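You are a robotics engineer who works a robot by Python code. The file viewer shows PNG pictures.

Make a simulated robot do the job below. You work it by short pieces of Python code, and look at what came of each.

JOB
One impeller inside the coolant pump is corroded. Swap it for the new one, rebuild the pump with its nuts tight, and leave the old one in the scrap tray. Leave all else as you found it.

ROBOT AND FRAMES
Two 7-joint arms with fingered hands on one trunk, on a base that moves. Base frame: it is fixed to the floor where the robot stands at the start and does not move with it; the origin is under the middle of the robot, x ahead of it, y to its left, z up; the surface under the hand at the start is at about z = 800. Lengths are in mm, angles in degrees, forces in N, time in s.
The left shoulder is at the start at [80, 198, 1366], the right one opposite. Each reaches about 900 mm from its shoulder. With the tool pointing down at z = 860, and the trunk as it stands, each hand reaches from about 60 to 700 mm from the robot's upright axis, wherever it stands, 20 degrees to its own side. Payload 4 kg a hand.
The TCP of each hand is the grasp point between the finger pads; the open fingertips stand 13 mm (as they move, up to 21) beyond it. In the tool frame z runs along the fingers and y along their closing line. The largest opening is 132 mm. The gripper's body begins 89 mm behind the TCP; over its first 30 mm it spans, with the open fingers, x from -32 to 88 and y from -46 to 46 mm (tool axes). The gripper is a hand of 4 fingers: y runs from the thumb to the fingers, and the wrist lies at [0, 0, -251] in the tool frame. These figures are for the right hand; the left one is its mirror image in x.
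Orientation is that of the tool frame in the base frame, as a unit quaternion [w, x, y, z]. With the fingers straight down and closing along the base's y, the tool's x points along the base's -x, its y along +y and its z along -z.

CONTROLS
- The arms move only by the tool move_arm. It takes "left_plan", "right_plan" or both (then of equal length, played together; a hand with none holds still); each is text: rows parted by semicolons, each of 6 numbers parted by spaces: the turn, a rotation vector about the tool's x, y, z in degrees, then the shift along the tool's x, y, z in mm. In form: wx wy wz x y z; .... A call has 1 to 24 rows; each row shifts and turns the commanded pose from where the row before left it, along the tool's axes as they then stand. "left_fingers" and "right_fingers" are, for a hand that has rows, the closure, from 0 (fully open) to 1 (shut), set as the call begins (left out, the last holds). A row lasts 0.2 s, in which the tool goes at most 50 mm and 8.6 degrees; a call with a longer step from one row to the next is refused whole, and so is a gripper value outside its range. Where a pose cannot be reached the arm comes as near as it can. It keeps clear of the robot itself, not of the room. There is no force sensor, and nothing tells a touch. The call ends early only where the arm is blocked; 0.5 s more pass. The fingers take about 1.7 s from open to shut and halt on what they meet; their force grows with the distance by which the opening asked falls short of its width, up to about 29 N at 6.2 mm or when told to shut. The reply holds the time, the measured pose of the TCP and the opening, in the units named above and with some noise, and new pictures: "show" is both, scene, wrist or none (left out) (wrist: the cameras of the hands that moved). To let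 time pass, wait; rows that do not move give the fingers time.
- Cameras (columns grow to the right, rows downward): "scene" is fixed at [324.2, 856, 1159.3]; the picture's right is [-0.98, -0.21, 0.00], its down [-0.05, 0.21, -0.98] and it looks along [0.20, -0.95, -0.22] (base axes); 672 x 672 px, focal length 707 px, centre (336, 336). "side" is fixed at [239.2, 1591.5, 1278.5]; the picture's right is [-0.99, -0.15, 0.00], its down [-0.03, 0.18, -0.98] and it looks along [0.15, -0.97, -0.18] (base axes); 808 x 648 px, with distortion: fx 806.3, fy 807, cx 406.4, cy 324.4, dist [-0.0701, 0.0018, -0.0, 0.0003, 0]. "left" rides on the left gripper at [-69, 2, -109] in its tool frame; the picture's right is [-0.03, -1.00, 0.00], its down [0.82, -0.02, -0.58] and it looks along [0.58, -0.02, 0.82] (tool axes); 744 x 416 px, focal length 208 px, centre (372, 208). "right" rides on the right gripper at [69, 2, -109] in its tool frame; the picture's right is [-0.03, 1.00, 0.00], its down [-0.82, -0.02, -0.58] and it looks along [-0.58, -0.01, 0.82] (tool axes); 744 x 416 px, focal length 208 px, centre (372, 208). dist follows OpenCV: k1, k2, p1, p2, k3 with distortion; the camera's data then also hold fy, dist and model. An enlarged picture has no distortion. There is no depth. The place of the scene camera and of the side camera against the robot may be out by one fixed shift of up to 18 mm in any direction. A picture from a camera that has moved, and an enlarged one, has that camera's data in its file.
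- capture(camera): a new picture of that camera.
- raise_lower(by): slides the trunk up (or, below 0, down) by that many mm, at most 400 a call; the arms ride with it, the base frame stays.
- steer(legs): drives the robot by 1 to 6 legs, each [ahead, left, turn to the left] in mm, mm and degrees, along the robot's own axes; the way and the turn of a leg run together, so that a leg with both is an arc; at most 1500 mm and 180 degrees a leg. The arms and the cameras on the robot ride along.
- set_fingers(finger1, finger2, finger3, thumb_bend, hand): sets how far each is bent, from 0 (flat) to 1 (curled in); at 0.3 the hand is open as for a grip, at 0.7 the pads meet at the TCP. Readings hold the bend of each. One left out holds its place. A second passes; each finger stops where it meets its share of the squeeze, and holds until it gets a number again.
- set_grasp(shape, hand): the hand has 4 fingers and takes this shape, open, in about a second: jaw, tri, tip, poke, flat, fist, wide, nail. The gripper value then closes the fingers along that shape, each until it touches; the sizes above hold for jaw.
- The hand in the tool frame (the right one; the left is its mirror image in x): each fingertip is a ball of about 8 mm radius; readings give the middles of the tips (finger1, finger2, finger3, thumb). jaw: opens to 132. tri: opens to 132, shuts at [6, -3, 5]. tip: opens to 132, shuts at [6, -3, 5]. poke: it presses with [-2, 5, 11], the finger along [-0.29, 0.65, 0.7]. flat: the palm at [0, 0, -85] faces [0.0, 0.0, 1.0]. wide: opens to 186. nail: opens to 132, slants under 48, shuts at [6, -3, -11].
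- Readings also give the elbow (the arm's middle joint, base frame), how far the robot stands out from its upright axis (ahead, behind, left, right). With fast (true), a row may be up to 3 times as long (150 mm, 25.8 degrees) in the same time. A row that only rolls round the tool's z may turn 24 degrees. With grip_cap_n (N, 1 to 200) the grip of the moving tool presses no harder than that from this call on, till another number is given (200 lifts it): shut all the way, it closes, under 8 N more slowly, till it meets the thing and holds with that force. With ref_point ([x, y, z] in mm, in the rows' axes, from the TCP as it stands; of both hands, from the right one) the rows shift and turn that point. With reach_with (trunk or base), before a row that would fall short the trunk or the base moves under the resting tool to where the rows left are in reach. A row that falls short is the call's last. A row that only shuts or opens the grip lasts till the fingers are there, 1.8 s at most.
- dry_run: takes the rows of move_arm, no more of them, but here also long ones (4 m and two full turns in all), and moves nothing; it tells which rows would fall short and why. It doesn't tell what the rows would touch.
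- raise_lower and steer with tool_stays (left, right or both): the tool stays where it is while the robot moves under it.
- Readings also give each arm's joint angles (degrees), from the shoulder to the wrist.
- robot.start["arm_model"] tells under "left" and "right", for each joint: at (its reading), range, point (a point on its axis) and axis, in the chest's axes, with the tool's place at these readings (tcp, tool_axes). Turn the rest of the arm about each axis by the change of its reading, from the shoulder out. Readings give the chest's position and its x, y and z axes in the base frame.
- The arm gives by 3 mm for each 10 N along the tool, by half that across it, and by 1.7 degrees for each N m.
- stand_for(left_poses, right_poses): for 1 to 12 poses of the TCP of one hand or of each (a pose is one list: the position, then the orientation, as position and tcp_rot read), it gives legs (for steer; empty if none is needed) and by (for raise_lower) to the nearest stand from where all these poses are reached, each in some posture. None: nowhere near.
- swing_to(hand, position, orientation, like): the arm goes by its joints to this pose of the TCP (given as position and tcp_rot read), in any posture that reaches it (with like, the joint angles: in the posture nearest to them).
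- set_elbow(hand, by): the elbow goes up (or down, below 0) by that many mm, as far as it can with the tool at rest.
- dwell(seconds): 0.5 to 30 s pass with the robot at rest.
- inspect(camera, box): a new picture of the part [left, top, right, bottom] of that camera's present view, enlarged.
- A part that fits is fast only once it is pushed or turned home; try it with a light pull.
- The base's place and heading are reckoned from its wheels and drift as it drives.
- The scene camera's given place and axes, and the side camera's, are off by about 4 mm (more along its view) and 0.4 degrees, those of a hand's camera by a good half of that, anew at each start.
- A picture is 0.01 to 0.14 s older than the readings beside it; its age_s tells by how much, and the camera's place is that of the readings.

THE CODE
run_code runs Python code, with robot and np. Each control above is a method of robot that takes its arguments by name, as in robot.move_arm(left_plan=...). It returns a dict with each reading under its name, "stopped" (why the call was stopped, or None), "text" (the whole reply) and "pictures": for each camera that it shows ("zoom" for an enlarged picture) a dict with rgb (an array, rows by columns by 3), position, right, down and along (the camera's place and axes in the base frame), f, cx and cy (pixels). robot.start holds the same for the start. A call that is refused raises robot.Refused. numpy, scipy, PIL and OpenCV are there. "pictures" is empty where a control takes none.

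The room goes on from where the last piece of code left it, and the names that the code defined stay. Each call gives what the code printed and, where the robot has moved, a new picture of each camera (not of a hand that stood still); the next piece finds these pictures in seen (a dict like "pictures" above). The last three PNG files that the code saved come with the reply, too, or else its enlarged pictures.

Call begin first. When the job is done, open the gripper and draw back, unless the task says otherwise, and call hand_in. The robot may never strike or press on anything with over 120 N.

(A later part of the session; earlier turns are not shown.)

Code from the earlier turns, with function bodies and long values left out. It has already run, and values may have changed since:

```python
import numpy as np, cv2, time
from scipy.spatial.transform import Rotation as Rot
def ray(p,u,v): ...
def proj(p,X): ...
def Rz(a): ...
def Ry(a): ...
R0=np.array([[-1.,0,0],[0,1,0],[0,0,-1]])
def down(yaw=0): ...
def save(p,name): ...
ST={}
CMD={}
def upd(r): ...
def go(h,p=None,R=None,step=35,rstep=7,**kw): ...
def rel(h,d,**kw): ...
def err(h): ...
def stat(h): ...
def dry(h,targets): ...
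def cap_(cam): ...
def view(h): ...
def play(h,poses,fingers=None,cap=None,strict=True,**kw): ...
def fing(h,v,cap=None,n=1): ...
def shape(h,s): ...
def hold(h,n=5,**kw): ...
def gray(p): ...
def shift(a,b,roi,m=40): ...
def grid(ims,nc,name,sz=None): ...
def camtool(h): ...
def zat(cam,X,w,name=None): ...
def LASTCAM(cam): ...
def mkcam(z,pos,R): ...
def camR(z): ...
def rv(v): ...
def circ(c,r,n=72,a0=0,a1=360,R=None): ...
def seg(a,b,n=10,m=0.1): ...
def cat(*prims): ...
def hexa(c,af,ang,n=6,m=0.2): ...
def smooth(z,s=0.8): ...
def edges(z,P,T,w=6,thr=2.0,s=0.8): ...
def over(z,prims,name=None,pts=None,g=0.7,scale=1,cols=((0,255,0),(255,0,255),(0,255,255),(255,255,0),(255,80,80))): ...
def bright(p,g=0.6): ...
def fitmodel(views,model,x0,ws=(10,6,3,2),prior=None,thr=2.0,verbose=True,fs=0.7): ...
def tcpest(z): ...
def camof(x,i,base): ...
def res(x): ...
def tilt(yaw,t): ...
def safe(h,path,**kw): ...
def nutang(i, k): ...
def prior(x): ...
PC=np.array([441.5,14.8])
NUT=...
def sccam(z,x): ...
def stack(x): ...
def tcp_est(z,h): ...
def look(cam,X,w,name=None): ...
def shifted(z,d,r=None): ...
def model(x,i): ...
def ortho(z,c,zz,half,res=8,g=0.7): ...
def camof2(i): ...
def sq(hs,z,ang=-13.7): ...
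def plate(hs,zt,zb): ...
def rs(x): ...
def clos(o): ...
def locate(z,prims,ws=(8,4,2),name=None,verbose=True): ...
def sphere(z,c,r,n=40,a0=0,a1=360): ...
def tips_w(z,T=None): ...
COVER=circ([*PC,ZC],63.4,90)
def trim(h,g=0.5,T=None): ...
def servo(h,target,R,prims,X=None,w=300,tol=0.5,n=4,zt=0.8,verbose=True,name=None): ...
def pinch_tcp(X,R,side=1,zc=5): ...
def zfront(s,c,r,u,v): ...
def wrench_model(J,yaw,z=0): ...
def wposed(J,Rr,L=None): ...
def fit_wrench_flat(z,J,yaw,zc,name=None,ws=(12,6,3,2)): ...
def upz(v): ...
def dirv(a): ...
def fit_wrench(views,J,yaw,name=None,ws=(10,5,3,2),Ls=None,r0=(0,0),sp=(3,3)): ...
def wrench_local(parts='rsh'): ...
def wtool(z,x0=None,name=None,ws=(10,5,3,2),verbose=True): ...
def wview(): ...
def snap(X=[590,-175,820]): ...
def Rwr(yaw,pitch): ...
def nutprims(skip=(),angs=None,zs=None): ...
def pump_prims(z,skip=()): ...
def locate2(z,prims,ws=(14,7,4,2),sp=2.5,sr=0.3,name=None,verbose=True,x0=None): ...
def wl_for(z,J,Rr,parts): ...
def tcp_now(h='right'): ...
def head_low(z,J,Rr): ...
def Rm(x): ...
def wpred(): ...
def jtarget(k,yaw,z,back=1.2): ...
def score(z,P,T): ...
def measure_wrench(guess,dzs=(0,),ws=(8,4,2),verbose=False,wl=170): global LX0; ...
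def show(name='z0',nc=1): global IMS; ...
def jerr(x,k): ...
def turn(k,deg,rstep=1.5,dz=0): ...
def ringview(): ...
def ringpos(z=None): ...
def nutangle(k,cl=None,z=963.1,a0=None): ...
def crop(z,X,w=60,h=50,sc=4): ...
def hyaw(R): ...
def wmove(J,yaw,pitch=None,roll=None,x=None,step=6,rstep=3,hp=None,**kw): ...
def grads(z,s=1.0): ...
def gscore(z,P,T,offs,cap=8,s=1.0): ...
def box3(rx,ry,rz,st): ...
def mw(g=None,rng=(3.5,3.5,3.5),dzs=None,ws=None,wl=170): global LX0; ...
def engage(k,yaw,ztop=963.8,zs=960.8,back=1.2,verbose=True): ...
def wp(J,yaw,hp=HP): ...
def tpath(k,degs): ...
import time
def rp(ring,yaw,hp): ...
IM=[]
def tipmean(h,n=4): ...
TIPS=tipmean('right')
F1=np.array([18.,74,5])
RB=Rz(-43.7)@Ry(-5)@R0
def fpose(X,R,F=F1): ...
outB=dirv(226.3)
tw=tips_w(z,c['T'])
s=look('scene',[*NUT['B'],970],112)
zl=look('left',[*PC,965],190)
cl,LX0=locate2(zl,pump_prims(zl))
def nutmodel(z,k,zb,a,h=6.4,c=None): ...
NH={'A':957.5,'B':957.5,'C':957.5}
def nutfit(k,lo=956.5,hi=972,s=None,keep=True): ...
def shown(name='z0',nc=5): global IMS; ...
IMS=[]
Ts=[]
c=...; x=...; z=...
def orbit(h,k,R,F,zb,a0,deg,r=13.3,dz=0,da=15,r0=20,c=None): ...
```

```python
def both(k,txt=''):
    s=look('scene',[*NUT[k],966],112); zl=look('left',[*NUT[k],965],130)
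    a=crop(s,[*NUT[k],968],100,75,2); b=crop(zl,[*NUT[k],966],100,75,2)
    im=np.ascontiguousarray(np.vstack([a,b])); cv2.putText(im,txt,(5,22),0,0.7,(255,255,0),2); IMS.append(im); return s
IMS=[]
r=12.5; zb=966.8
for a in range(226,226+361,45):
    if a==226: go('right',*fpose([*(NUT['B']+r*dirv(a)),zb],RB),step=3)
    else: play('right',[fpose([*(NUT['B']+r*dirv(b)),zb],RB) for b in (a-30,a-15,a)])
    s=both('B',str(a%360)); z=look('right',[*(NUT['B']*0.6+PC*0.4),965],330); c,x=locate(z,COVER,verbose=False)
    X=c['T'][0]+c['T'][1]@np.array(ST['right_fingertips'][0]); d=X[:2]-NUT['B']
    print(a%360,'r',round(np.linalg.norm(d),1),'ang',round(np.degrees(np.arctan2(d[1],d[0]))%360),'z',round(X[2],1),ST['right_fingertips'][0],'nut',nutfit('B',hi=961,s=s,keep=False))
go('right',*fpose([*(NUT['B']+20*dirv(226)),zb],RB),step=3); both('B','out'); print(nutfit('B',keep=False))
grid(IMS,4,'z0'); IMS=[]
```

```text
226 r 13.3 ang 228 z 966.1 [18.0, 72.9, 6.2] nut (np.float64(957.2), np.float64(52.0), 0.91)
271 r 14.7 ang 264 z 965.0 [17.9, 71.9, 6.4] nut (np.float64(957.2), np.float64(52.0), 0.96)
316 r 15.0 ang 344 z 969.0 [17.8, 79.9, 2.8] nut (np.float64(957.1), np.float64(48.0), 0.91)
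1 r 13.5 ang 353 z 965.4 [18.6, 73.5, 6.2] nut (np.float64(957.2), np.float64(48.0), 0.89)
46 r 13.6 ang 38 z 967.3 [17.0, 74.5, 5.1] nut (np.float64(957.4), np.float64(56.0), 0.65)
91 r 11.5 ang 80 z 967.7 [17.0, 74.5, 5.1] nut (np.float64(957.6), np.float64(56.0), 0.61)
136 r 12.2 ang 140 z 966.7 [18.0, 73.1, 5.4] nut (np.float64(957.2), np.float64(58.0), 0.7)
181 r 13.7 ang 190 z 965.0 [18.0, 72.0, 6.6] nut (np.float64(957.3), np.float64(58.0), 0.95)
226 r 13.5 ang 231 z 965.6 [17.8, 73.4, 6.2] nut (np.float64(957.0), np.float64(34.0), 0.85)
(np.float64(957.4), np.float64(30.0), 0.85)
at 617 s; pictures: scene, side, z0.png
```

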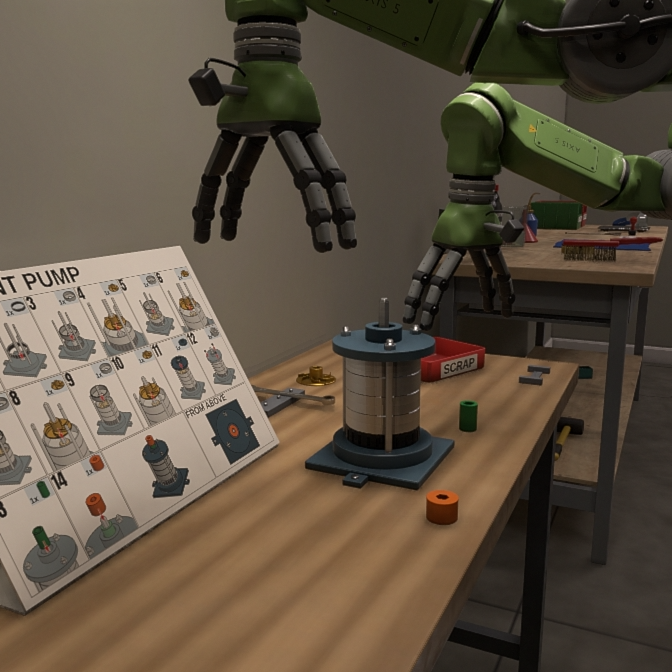

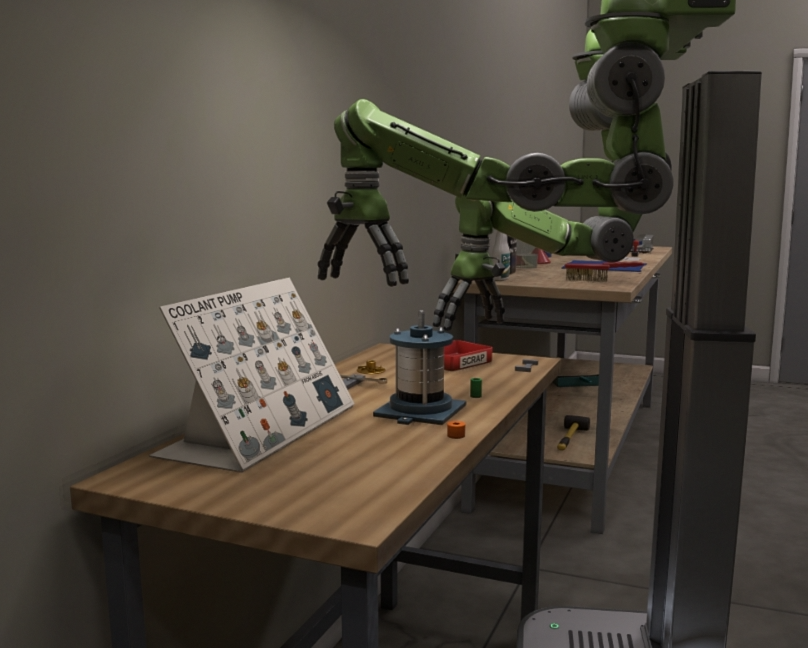

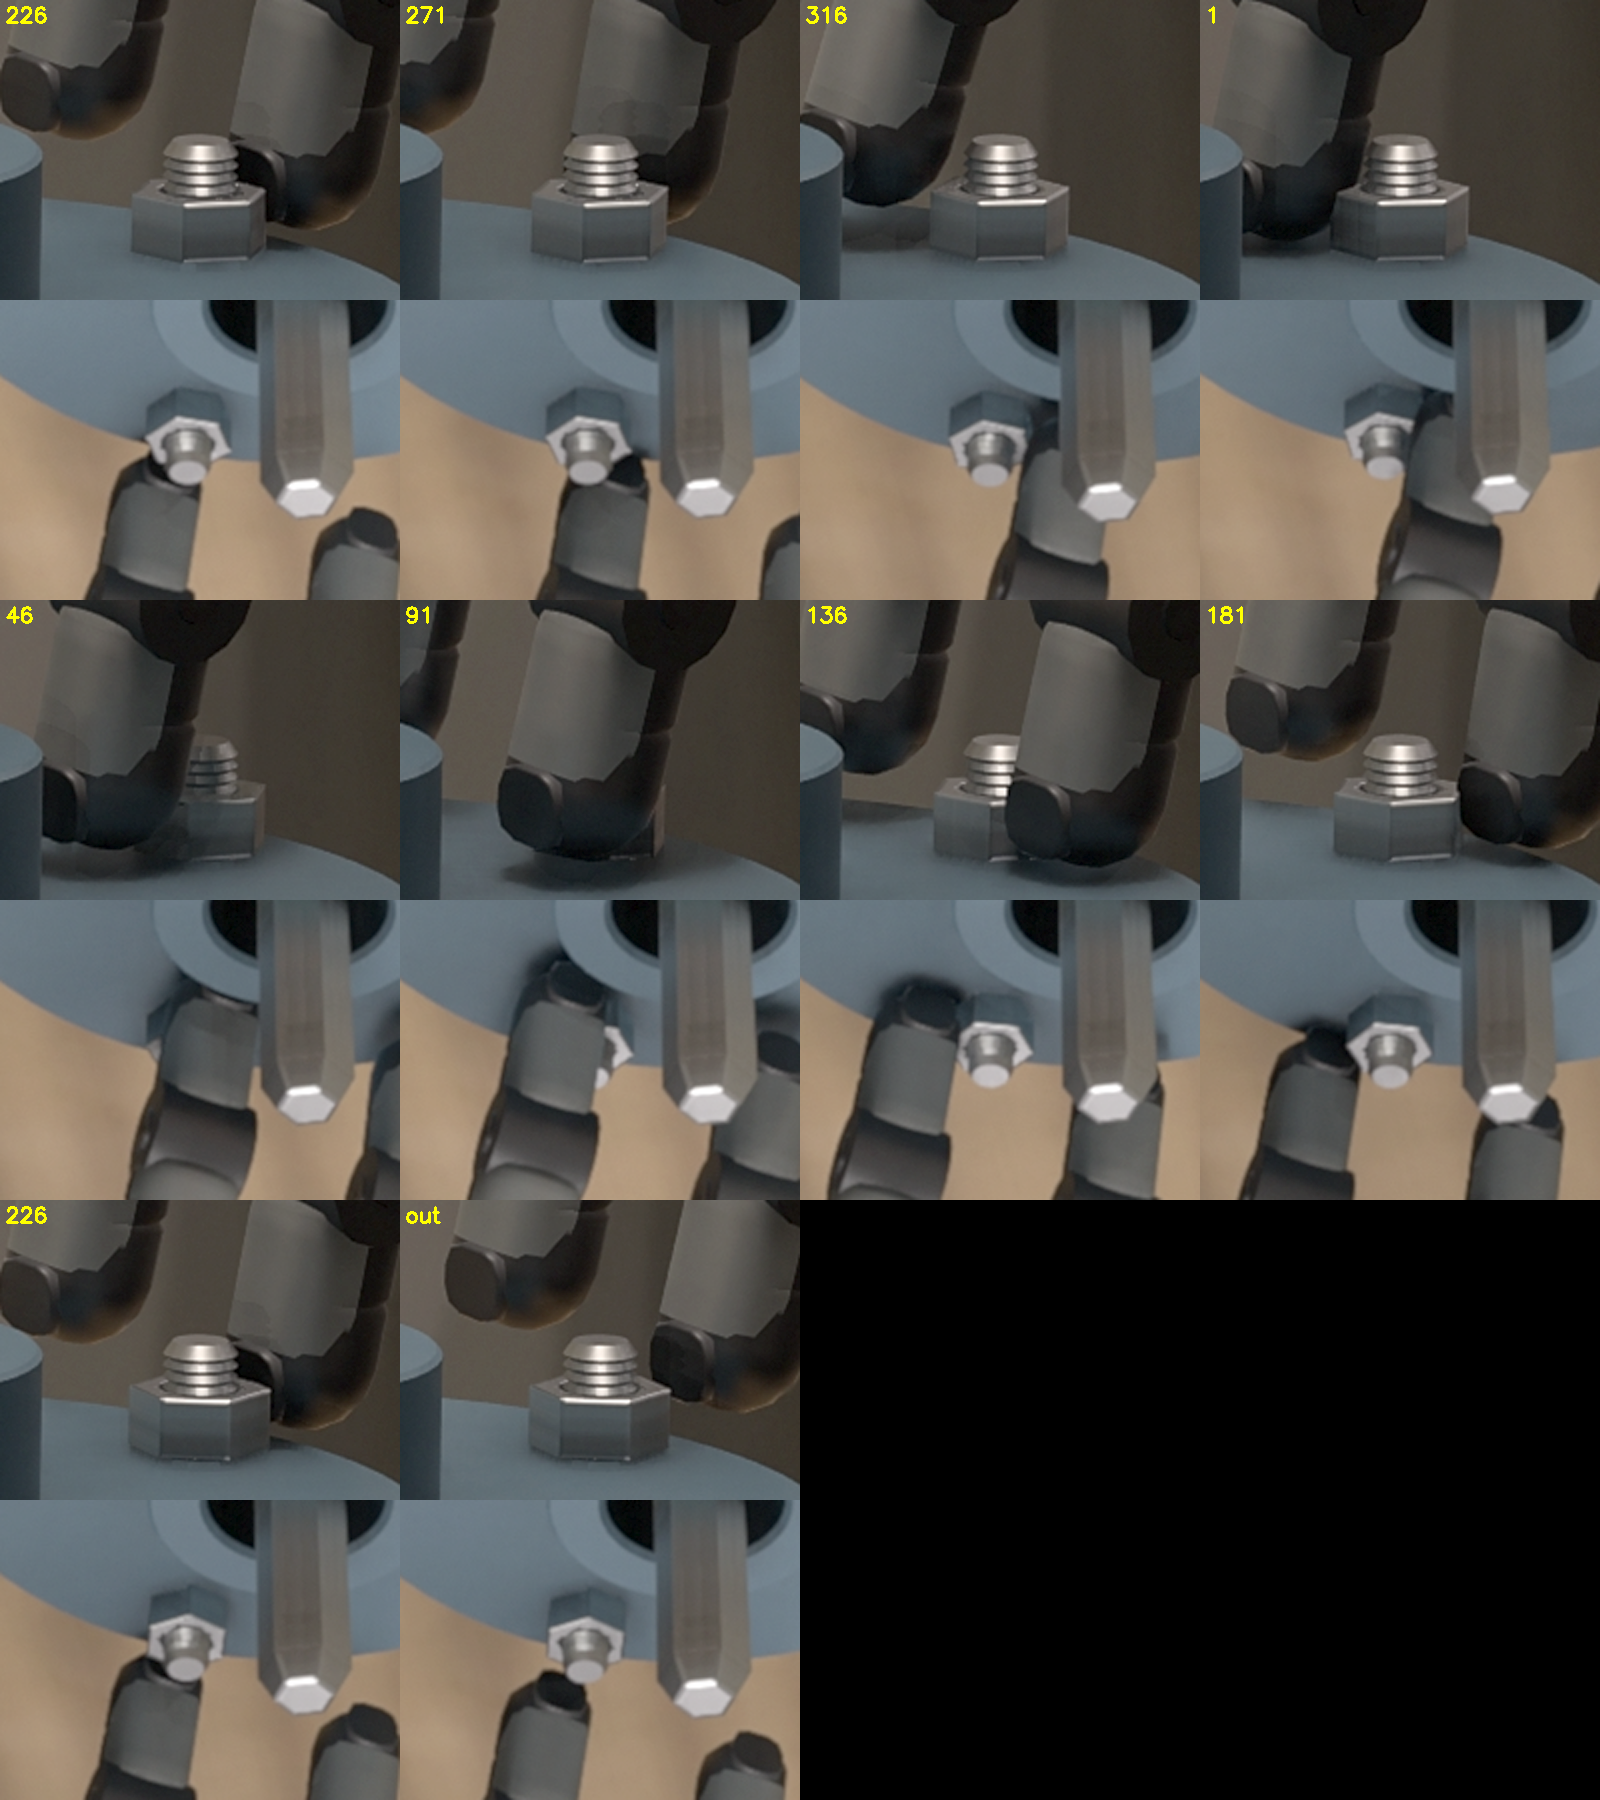

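```python
rel('right',[0,0,30],step=10); rel('right',[-5,-20,30],step=15)
fing('right',clos(26),cap=200,n=5)
NS={'A':(1,106.3),'B':(-1,46.3),'C':(1,-13.7)}   # pair (tool x sign), middle yaw
def npose(k,th,zb,off=(0,0),zc=5):
    sd,y0=NS[k]; R=down(y0+th); return pinch_tcp([*(NUT[k]+off),zb],R,sd,zc),R
def anchor(h,prims=None,X=None,w=330,n=1,g=1.0):
    Ts=[]
    for i in range(n):
        z=look(h,[*PC,965] if X is None else X,w); c,x=locate(z,COVER if prims is None else prims,verbose=False); Ts.append(c['T'])
    T=(np.mean([t[0] for t in Ts],0),Rot.from_matrix(np.array([t[1] for t in Ts])).mean().as_matrix())
    e=T[0]-CMD[h][0]; trim(h,g,T); c['cam']=h; return c,e
safe('right',[(np.array([380,-70,1030.]),down(0)),npose('B',0,1020),npose('B',0,985)],step=15)
hold('right',3); c,e=anchor('right',n=2); print(e)
go('right',*npose('B',0,969),step=3); hold('right',2); c,e=anchor('right',g=0.5); print(e); stat('right')
over(c,[COVER],'z1',scale=2); print(tips_w(c))
s=look('scene',[*NUT['B'],985],112); save(bright(s,0.7),'z0')
zl=look('left',[*PC,965],190); save(bright(zl,0.7),'z2')
```

```text
[-0.66 -0.44 -0.45]
[ 1.49 -0.01  0.62]
right pos [394.7 -35.3 974.9] err [0.71 0.4  0.59] [ 0.22 -0.09  0.  ] open 25.2 q [-27.3, -31.4, 70.9, 65.5, 131.6, 132.2, 22.5] chest 1434.4 t 631.8
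[[366.98 -34.35 969.79]
 [391.56  -8.18 969.8 ]
 [421.87 -37.69 969.65]
 [397.29 -63.86 969.84]]
at 632 s; pictures: scene, right, side, z1.png, z0.png, z2.png
```

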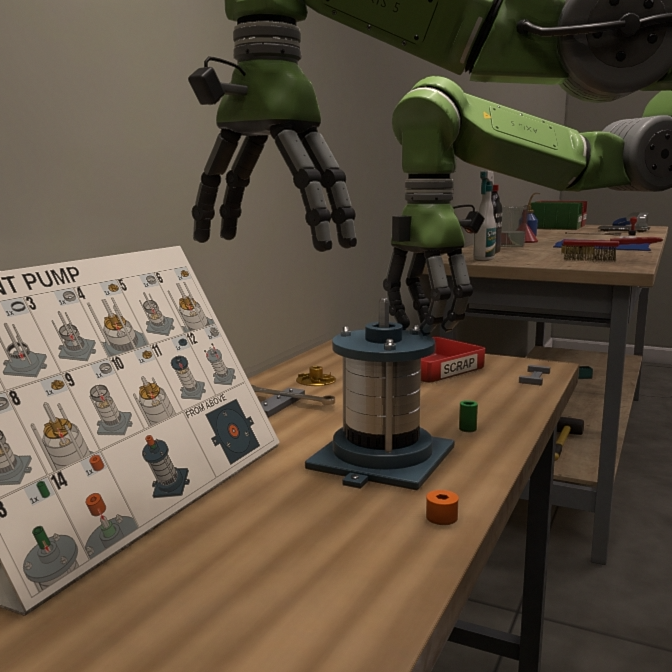

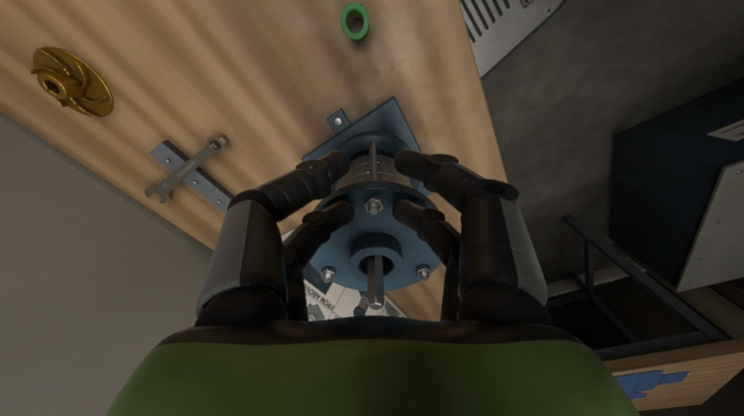

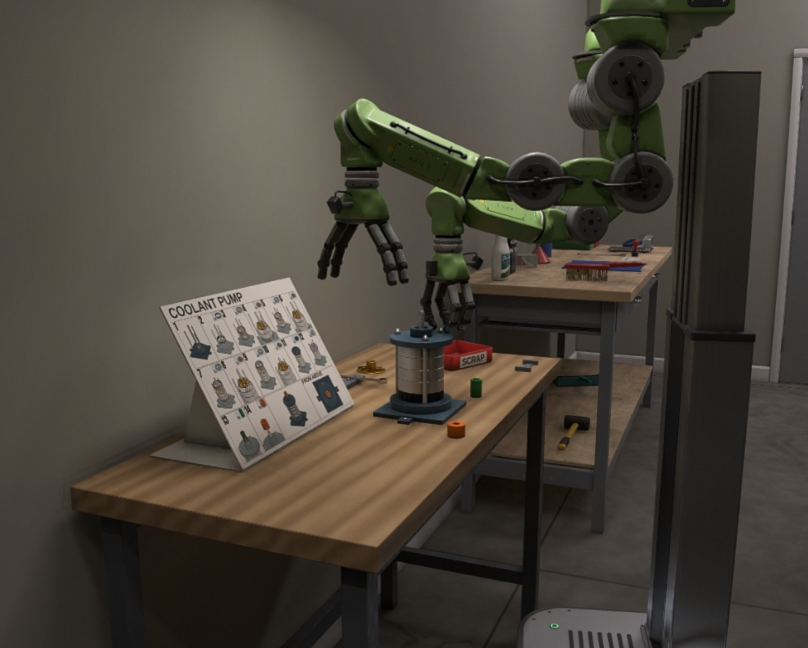

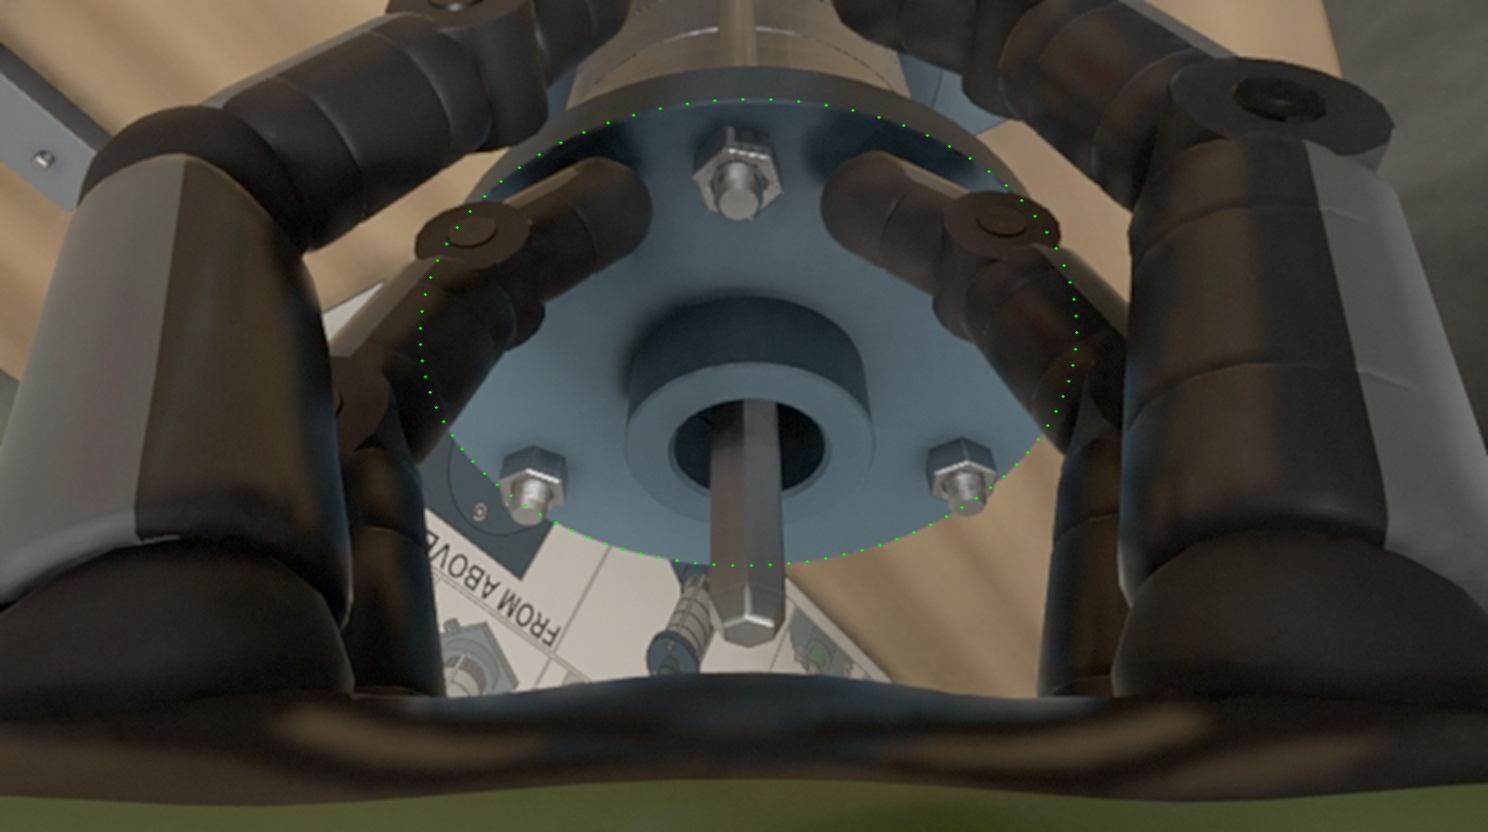

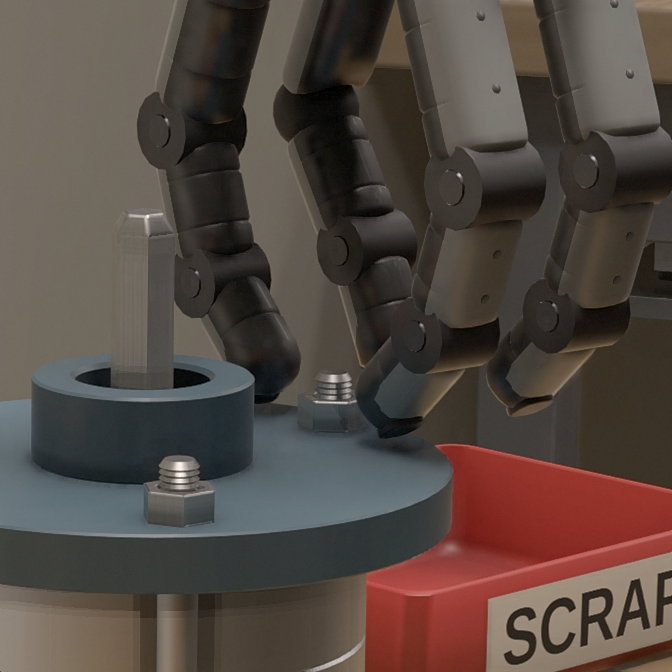

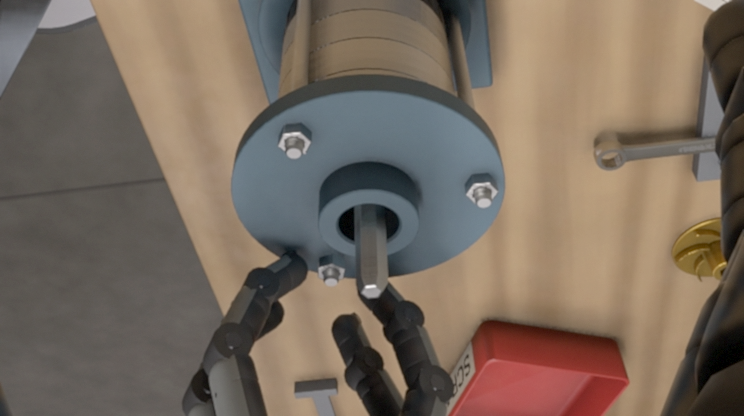

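```python
def onplane(z,u,v,T,xt):
    o,d=ray(z,u,v); p,R=T; o=R.T@(o-p); d=R.T@d; return o+d*(xt-o[0])/d[0]
J3=onplane(s,417,331,c['T'],-28); J2=onplane(s,451,187,c['T'],-28.5); print(J3,J2)
J3b=onplane(s,193,283,c['T'],-28); J2b=onplane(s,159,130,c['T'],-28.5); print(J3b,J2b)
def clear(th,ball,zb=967.5):
    # finger on the inner side; ball = lateral offset of the tip centre
    j3=np.array([ball+abs(J3[1])-20.5,5-J3[2]]); j2=np.array([abs(J2[1])+0.6*(ball-20.5),5-J2[2]]); b=np.array([ball,0.])
    m1=m2=1e9
    for A_,B_,r in((b,j3,8.5),(j3,j3,11),(j3,j2,9),(j2,j2,12)):
        for t in np.linspace(0,1,11):
            d,h_=A_+(B_-A_)*t; rad=np.sqrt(51.85**2+d*d-2*51.85*d*np.sin(np.radians(th))); zz=zb+h_
            m1=min(m1,np.hypot(max(rad-22.8,0),max(zz-974.3,0))-r); m2=min(m2,np.hypot(max(rad-7,0),max(zz-1010,0))-r)
    return round(m1,1),round(m2,1)
for th in (45,50,55,60,65,70): print(th,clear(th,14),clear(th,20))
```

```text
[-28.    39.58 -10.75] [-28.5   49.21 -41.81]
[-28.   -33.18  -9.79] [-28.5  -45.03 -42.08]
45 (np.float64(5.6), np.float64(18.8)) (np.float64(5.6), np.float64(18.7))
50 (np.float64(3.3), np.float64(15.1)) (np.float64(2.8), np.float64(15.3))
55 (np.float64(1.3), np.float64(11.3)) (np.float64(0.4), np.float64(11.8))
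60 (np.float64(-0.4), np.float64(7.4)) (np.float64(-1.6), np.float64(7.7))
65 (np.float64(-1.5), np.float64(3.6)) (np.float64(-3.6), np.float64(3.6))
70 (np.float64(-2.0), np.float64(-0.1)) (np.float64(-5.2), np.float64(-0.4))
at 632 s; pictures: none, as the robot has not moved
```

```python
def arc(k,t0,t1,z0,z1=None,rs=7.5,off=(0,0),zc=5):
    z1=z0 if z1 is None else z1; n=max(1,int(np.ceil(abs(t1-t0)/rs)))
    return [npose(k,t0+(t1-t0)*i/n,z0+(z1-z0)*i/n,off,zc) for i in range(1,n+1)]
print(dry('right',[npose('B',t,968) for t in (-25,-50,0,25,50)]))
IMS=[]
fing('right',clos(22),n=2)
play('right',arc('B',0,-46,969)); hold('right',1); c,e=anchor('right',g=0.6); print(e)
go('right',*npose('B',-46,967.8),step=1); c,e=anchor('right',g=0.5); print(e)
s=both('B','open'); print(nutfit('B',hi=961,s=s,keep=False))
print(fing('right',clos(6),cap=20,n=4),ST['right_fingertips'],err('right')); both('B','shut')
play('right',arc('B',-46,0,967.8,rs=5)); print(ST['right_fingertips'],err('right')); s=both('B','0'); z=look('right',[*NUT['B'],965],130,'z1')
play('right',arc('B',0,50,967.8,rs=5)); print(ST['right_fingertips'],err('right')); both('B','50')
fing('right',clos(22),n=3); both('B','open')
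play('right',arc('B',50,0,968)); s=both('B','0'); print(nutfit('B',hi=961,s=s,keep=False))
grid(IMS,3,'z0'); IMS=[]
```

```text
every row is in reach
right fingertips at the last pose, as now bent (base frame): [[389.0, -61.0, 968.0], [384.0, -25.0, 968.0], [426.0, -20.0, 969.0], [430.0, -56.0, 968.0]]
[ 1.15 -0.83  0.14]
[-0.35 -0.04 -0.  ]
(np.float64(959.3), np.float64(56.0), 0.54)
5.7 [[18.2, 11.4, 4.9], [-18.0, 11.3, 6.3], [-17.9, -9.6, 5.4], [17.9, -11.5, 5.2]] (array([-0.8,  2.1,  3. ]), array([-0.11, -0.49,  0.02]))
[[18.2, 11.4, 4.9], [-18.8, 11.5, 5.3], [-18.1, -11.9, 6.2], [17.9, -11.5, 5.2]] (array([-0.94,  0.1 ,  1.8 ]), array([ 0.26, -0.02,  0.11]))
[[18.2, 11.4, 4.9], [-18.8, 11.5, 5.3], [-17.7, -9.4, 4.5], [17.9, -11.5, 5.2]] (array([0.45, 2.18, 3.9 ]), array([ 0.2 , -0.64,  0.19]))
(np.float64(958.0), np.float64(58.0), 0.83)
at 646 s; pictures: scene, right, side, z1.png, z0.png
```

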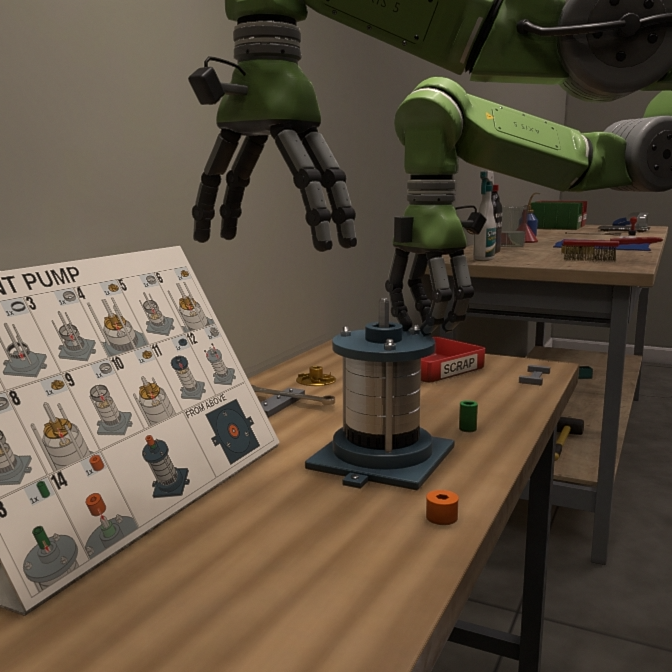

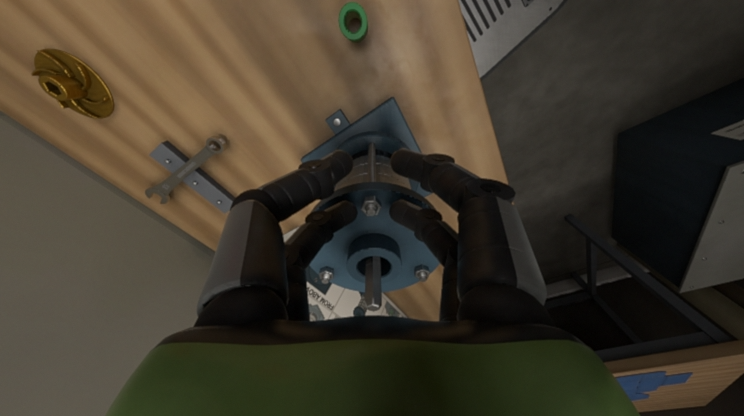

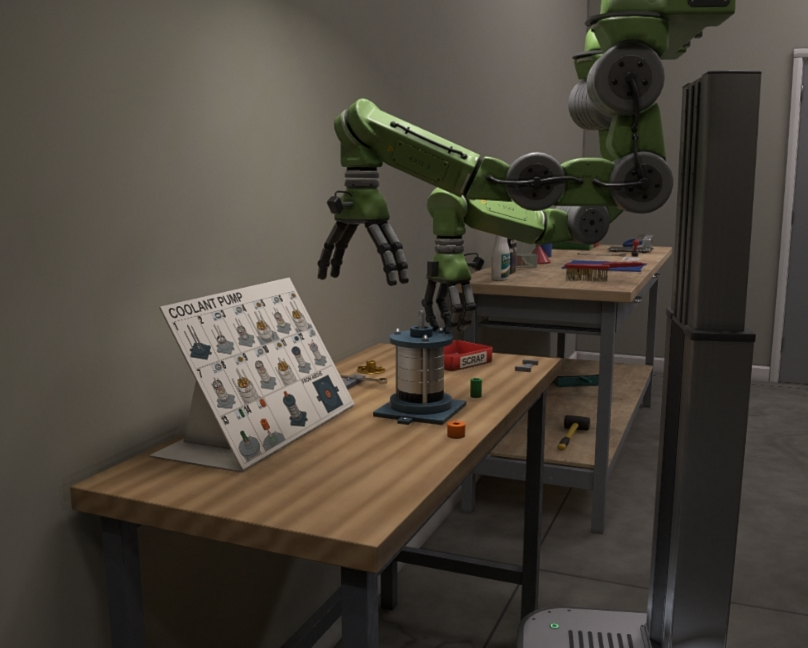

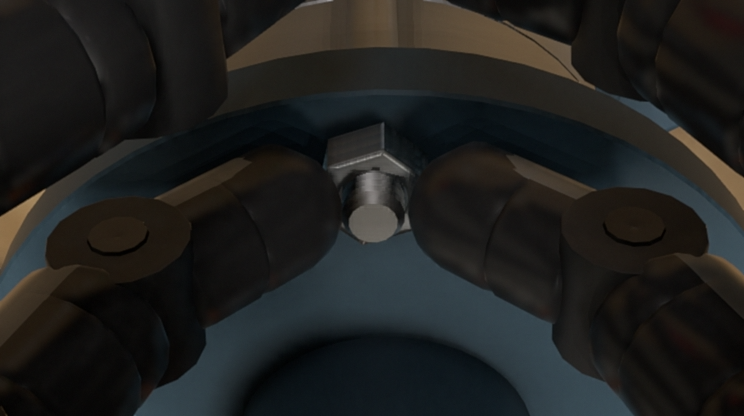

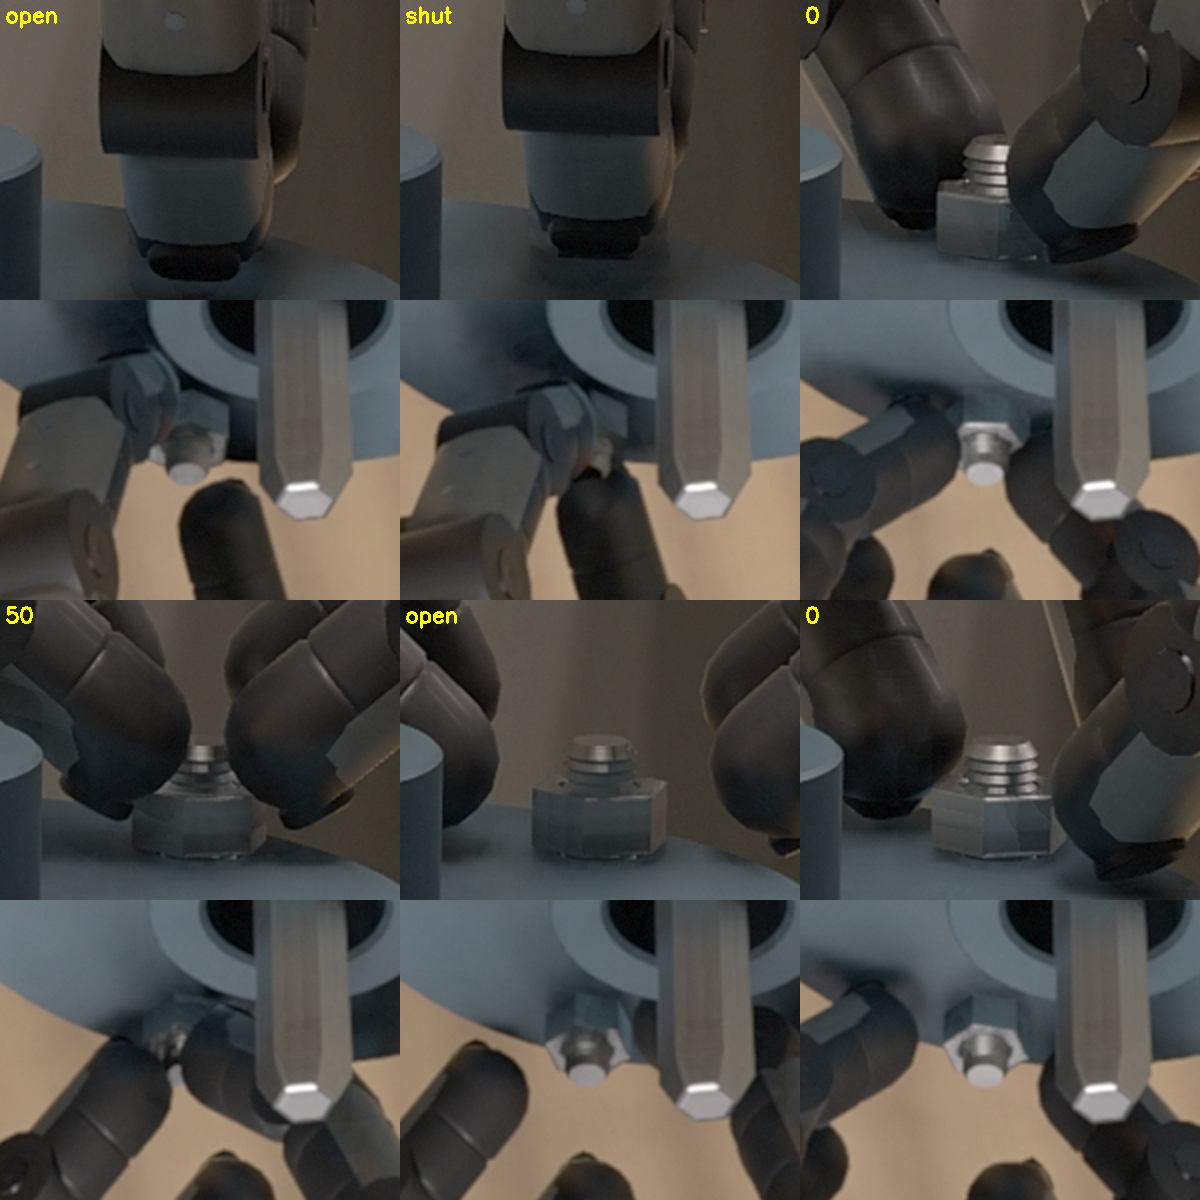

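```python
def stroke(k,sg,zb,th=50,cl=8,cap=12,op=22,back=True,zc=5,dz=0.0,nh=3):
    """sg=+1 loosens. Starts open at -sg*th."""
    h='right'
    play(h,[npose(k,-sg*th,zb,zc=zc)]*nh+arc(k,-sg*th,sg*th,zb,zb+dz,rs=8.4,zc=zc),fingers=clos(cl),cap=cap)
    tp=np.array(ST['right_fingertips']); i,j=(0,3) if NS[k][0]>0 else (1,2)
    info=(round(tp[i,1]-tp[j,1]-16,1),err(h)[0].tolist())
    play(h,[CMD[h]]*2+(arc(k,sg*th,-sg*th,zb+dz,zb,rs=8.4,zc=zc) if back else []),fingers=clos(op))
    return info
t0=time.time(); s0=ST['time']; IMS=[]
play('right',arc('B',0,-50,967.8))
for n in range(3):
    c,e=anchor('right',g=0.6); print('anchor',e)
    for i in range(3): print(stroke('B',1,967.6,back=i<2))
    print(nutfit('B',lo=957,hi=965)); play('right',arc('B',50,-50,967.6,rs=8.4))
shown(); print(time.time()-t0,ST['time']-s0)
```

```text
anchor [0.18 0.27 0.93]
(np.float64(10.0), [0.75, 1.68, -0.7])
(np.float64(10.4), [-0.35, 0.88, 0.7])
(np.float64(8.1), [1.95, 0.78, 1.0])
(np.float64(958.4), np.float64(58.0), 0.78)
anchor [ 0.52  1.36 -0.12]
(np.float64(2.7), [-0.05, 0.98, 2.1])
(np.float64(9.9), [-0.05, 0.18, 0.9])
(np.float64(4.7), [-0.05, -0.02, 1.6])
(np.float64(959.2), np.float64(58.0), 0.8)
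anchor [-1.28  0.71  1.67]
EXTRA stopped in row 12 (right hand) : the arm was blocked; the commanded pose is now the measured one
STOPPED stopped in row 12 (right hand): the arm was blocked; the commanded pose is now the measured one
Traceback (most recent call last):
  File "code98", line 13, in <module>
    for i in range(3): print(stroke('B',1,967.6,back=i<2))
                             ~~~~~~^^^^^^^^^^^^^^^^^^^^^^
  File "code98", line 7, in stroke
    play(h,[CMD[h]]*2+(arc(k,sg*th,-sg*th,zb+dz,zb,rs=8.4,zc=zc) if back else []),fingers=clos(op))
    ~~~~^^^^^^^^^^^^^^^^^^^^^^^^^^^^^^^^^^^^^^^^^^^^^^^^^^^^^^^^^^^^^^^^^^^^^^^^^^^^^^^^^^^^^^^^^^^
Stop: stopped in row 12 (right hand): the arm was blocked; the commanded pose is now the measured one
at 700 s; pictures: scene, right, side, 1163_zoom.png, 1170_zoom.png, 1172_zoom.png
```

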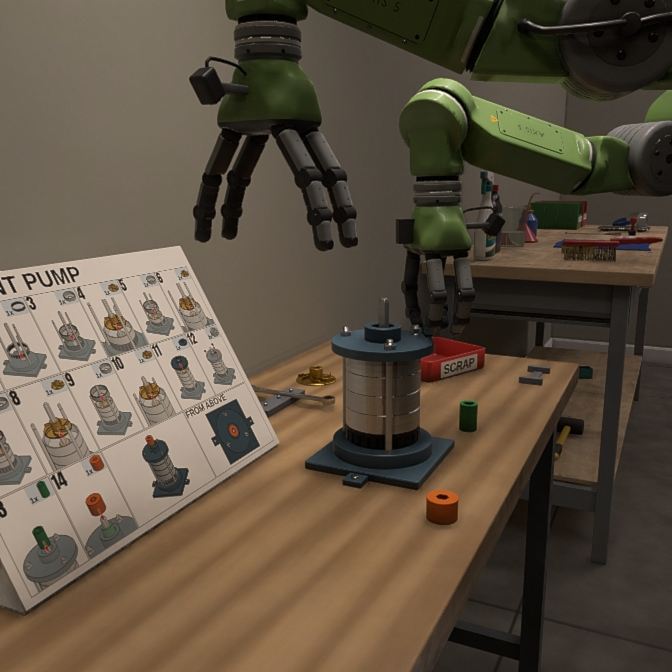

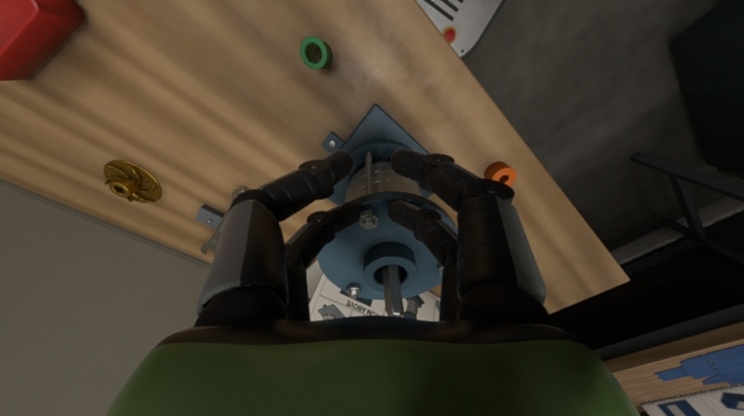

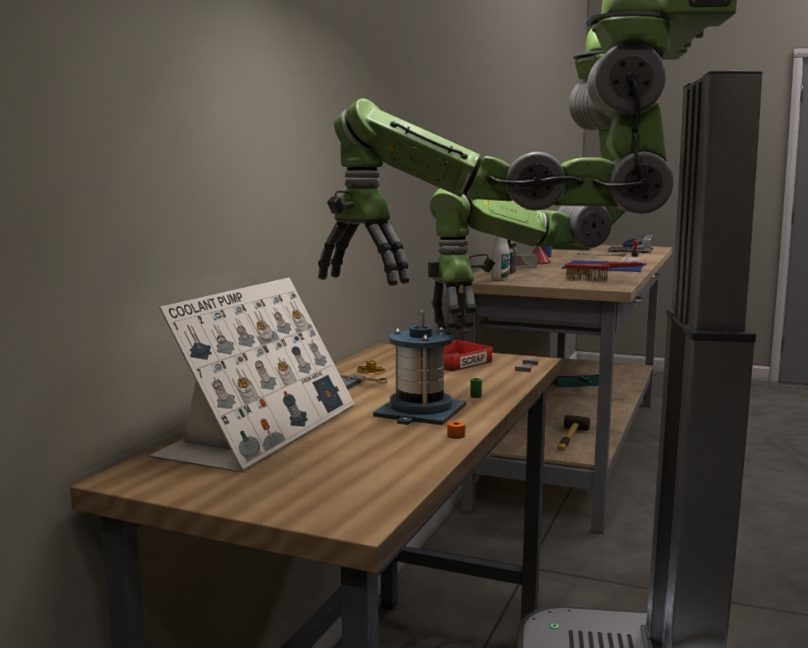

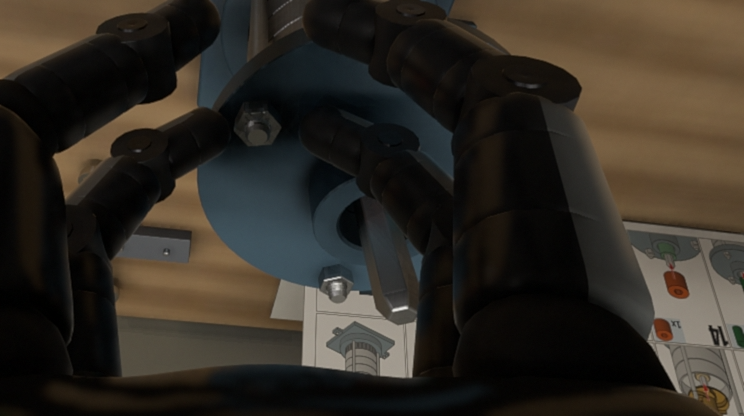

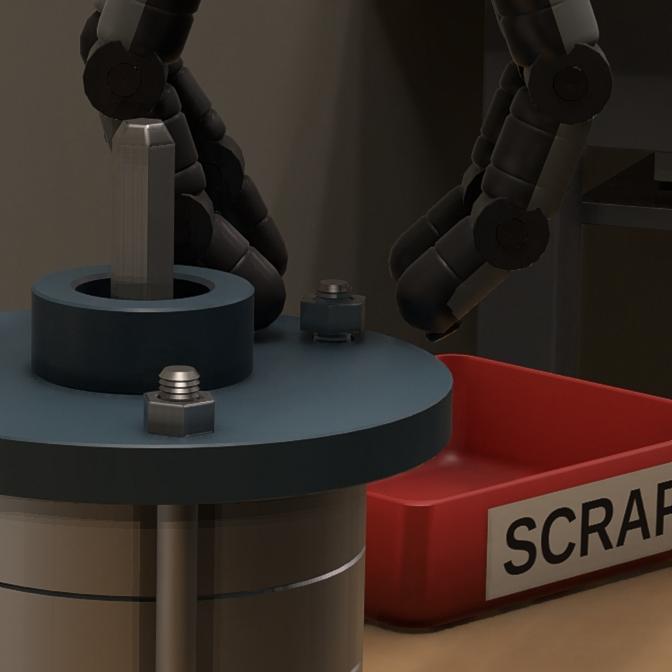

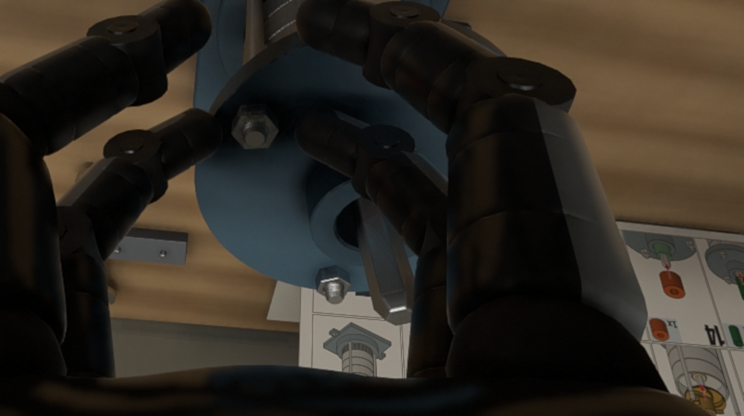

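```python
stat('right'); print(ST['right_fingertips'])
z=look('right',[*PC,965],330); c,x=locate(z,COVER); c['cam']='right'; print(tips_w(c), hyaw(c['T'][1])-46.3, x)
IMS=[]; both('B','stopped')
rel('right',[0,0,6],step=2); hold('right',2); c,e=anchor('right',n=2); print(e); print(tips_w(c)); both('B','up')
grid(IMS,2,'z0'); IMS=[]
```

```text
right pos [381.6 -32.6 971.7] err [0. 0. 0.] [0. 0. 0.] open 21.7 q [-28.3, -31.2, 67.9, 68.8, 130.4, 135.1, 40.0] chest 1433.2 t 699.7
[[17.7, 19.4, 4.8], [-17.9, 18.3, 5.0], [-18.0, -16.9, 3.4], [17.5, -19.1, 5.4]]
fit n 55 of 90 med 0.32 inl 0.95
[[354.8  -23.93 967.74]
 [386.76  -8.22 967.03]
 [403.36 -39.28 968.08]
 [373.   -57.84 966.54]] -18.365788079297786 [-1.71 -0.26  0.29  0.02 -0.01 -0.  ]
[-1.96  0.01 -0.89]
[[354.81 -23.82 972.71]
 [386.85  -7.36 972.83]
 [404.6  -41.05 970.86]
 [373.12 -57.67 971.52]]
at 701 s; pictures: scene, right, side, z0.png
```

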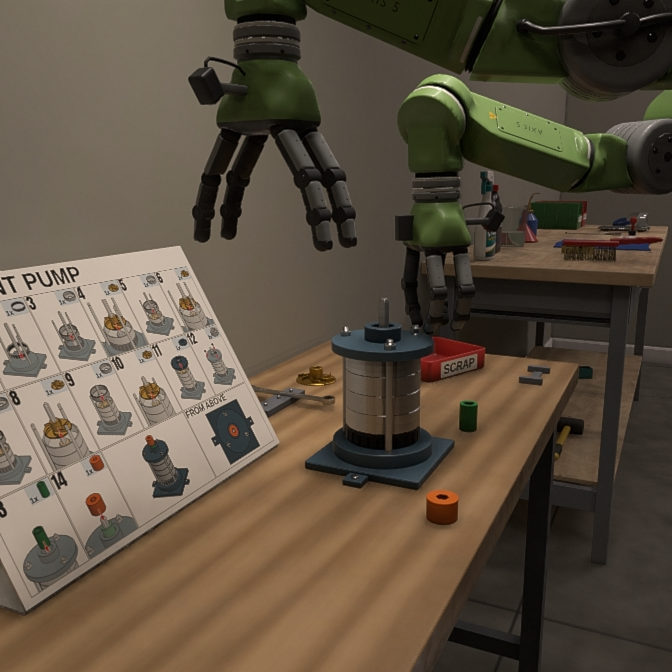

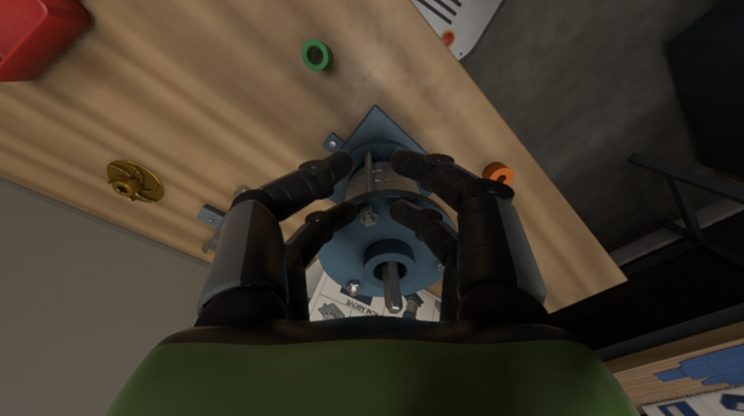

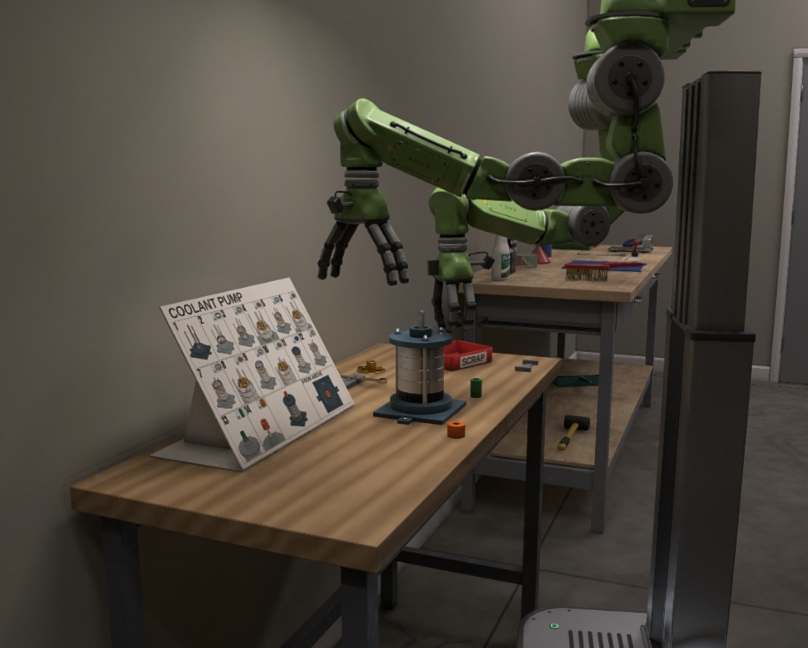

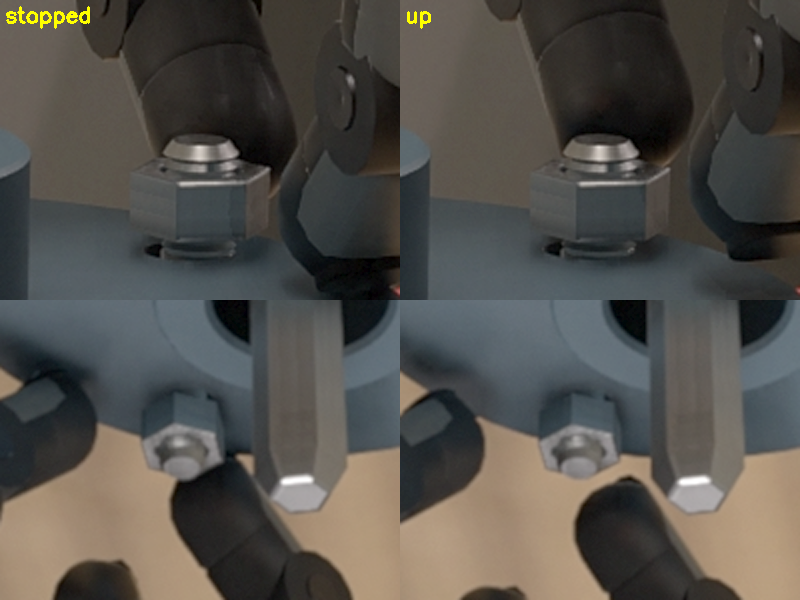

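```python
def ret(k,t0,t1,z0,zr,z1,zc=5):
    A=arc(k,t0,t1,zr,rs=8.4,zc=zc); return [npose(k,t0,z0,zc=zc),npose(k,t0,zr,zc=zc)]+A+[npose(k,t1,z1,zc=zc)]
def stroke(k,sg,zb,th=50,cl=8,cap=12,op=22,back=True,zc=5,dz=0.0,nh=3,zr=None):
    """sg=+1 loosens. Starts open at -sg*th, height zb."""
    h='right'; zr=max(zb,971.5) if zr is None else zr
    play(h,[npose(k,-sg*th,zb,zc=zc)]*nh+arc(k,-sg*th,sg*th,zb,zb+dz,rs=8.4,zc=zc),fingers=clos(cl),cap=cap)
    tp=np.array(ST['right_fingertips']); i,j=(0,3) if NS[k][0]>0 else (1,2)
    info=(float(round(tp[i,1]-tp[j,1]-16,1)),err(h)[0].tolist())
    if back: play(h,ret(k,sg*th,-sg*th,zb+dz,zr,zb,zc),fingers=clos(op))
    else: play(h,[CMD[h],npose(k,sg*th,zr,zc=zc)],fingers=clos(op))
    return info
def series(k,sg,n,zb,th=50,lo=956.5,hi=972,**kw):
    zr=max(zb,971.5)
    c,e=anchor('right',g=0.6); go('right',*npose(k,-sg*th,zb),step=3)
    I_=[stroke(k,sg,zb,th,back=i<n-1,**kw) for i in range(n)]
    f=nutfit(k,lo,hi); play('right',arc(k,sg*th,-sg*th,zr,rs=8.4))
    print(k,'anchor',np.round(e,1),'pinch',[a for a,b in I_],'err',np.round(np.mean([b for a,b in I_],0),1),'nut',[float(v) for v in f])
    return f
t0=time.time(); s0=ST['time']
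go('right',*npose('B',-18,975),step=3); play('right',arc('B',-18,-50,975,971.5))
for n in range(3): series('B',1,4,968.8,lo=959,hi=967)
shown(); print(time.time()-t0,ST['time']-s0)
```

```text
B anchor [-0.7 -0.4 -0.3] pinch [10.5, 10.2, 9.2, 9.4] err [0.4 0.7 0.2] nut [959.9, 50.0, 0.94]
B anchor [ 1.2  1.3 -0.5] pinch [10.4, 7.9, 0.6, 10.2] err [0.5 0.9 0.8] nut [960.6, 2.0, 0.86]
B anchor [ 0.3  0.2 -0.4] pinch [3.1, 8.7, 3.2, 11.5] err [1.1 2.  1.6] nut [961.6, 56.0, 0.88]
117.68883538246155 98.29999999999995
at 800 s; pictures: scene, right, side, z0.png
```

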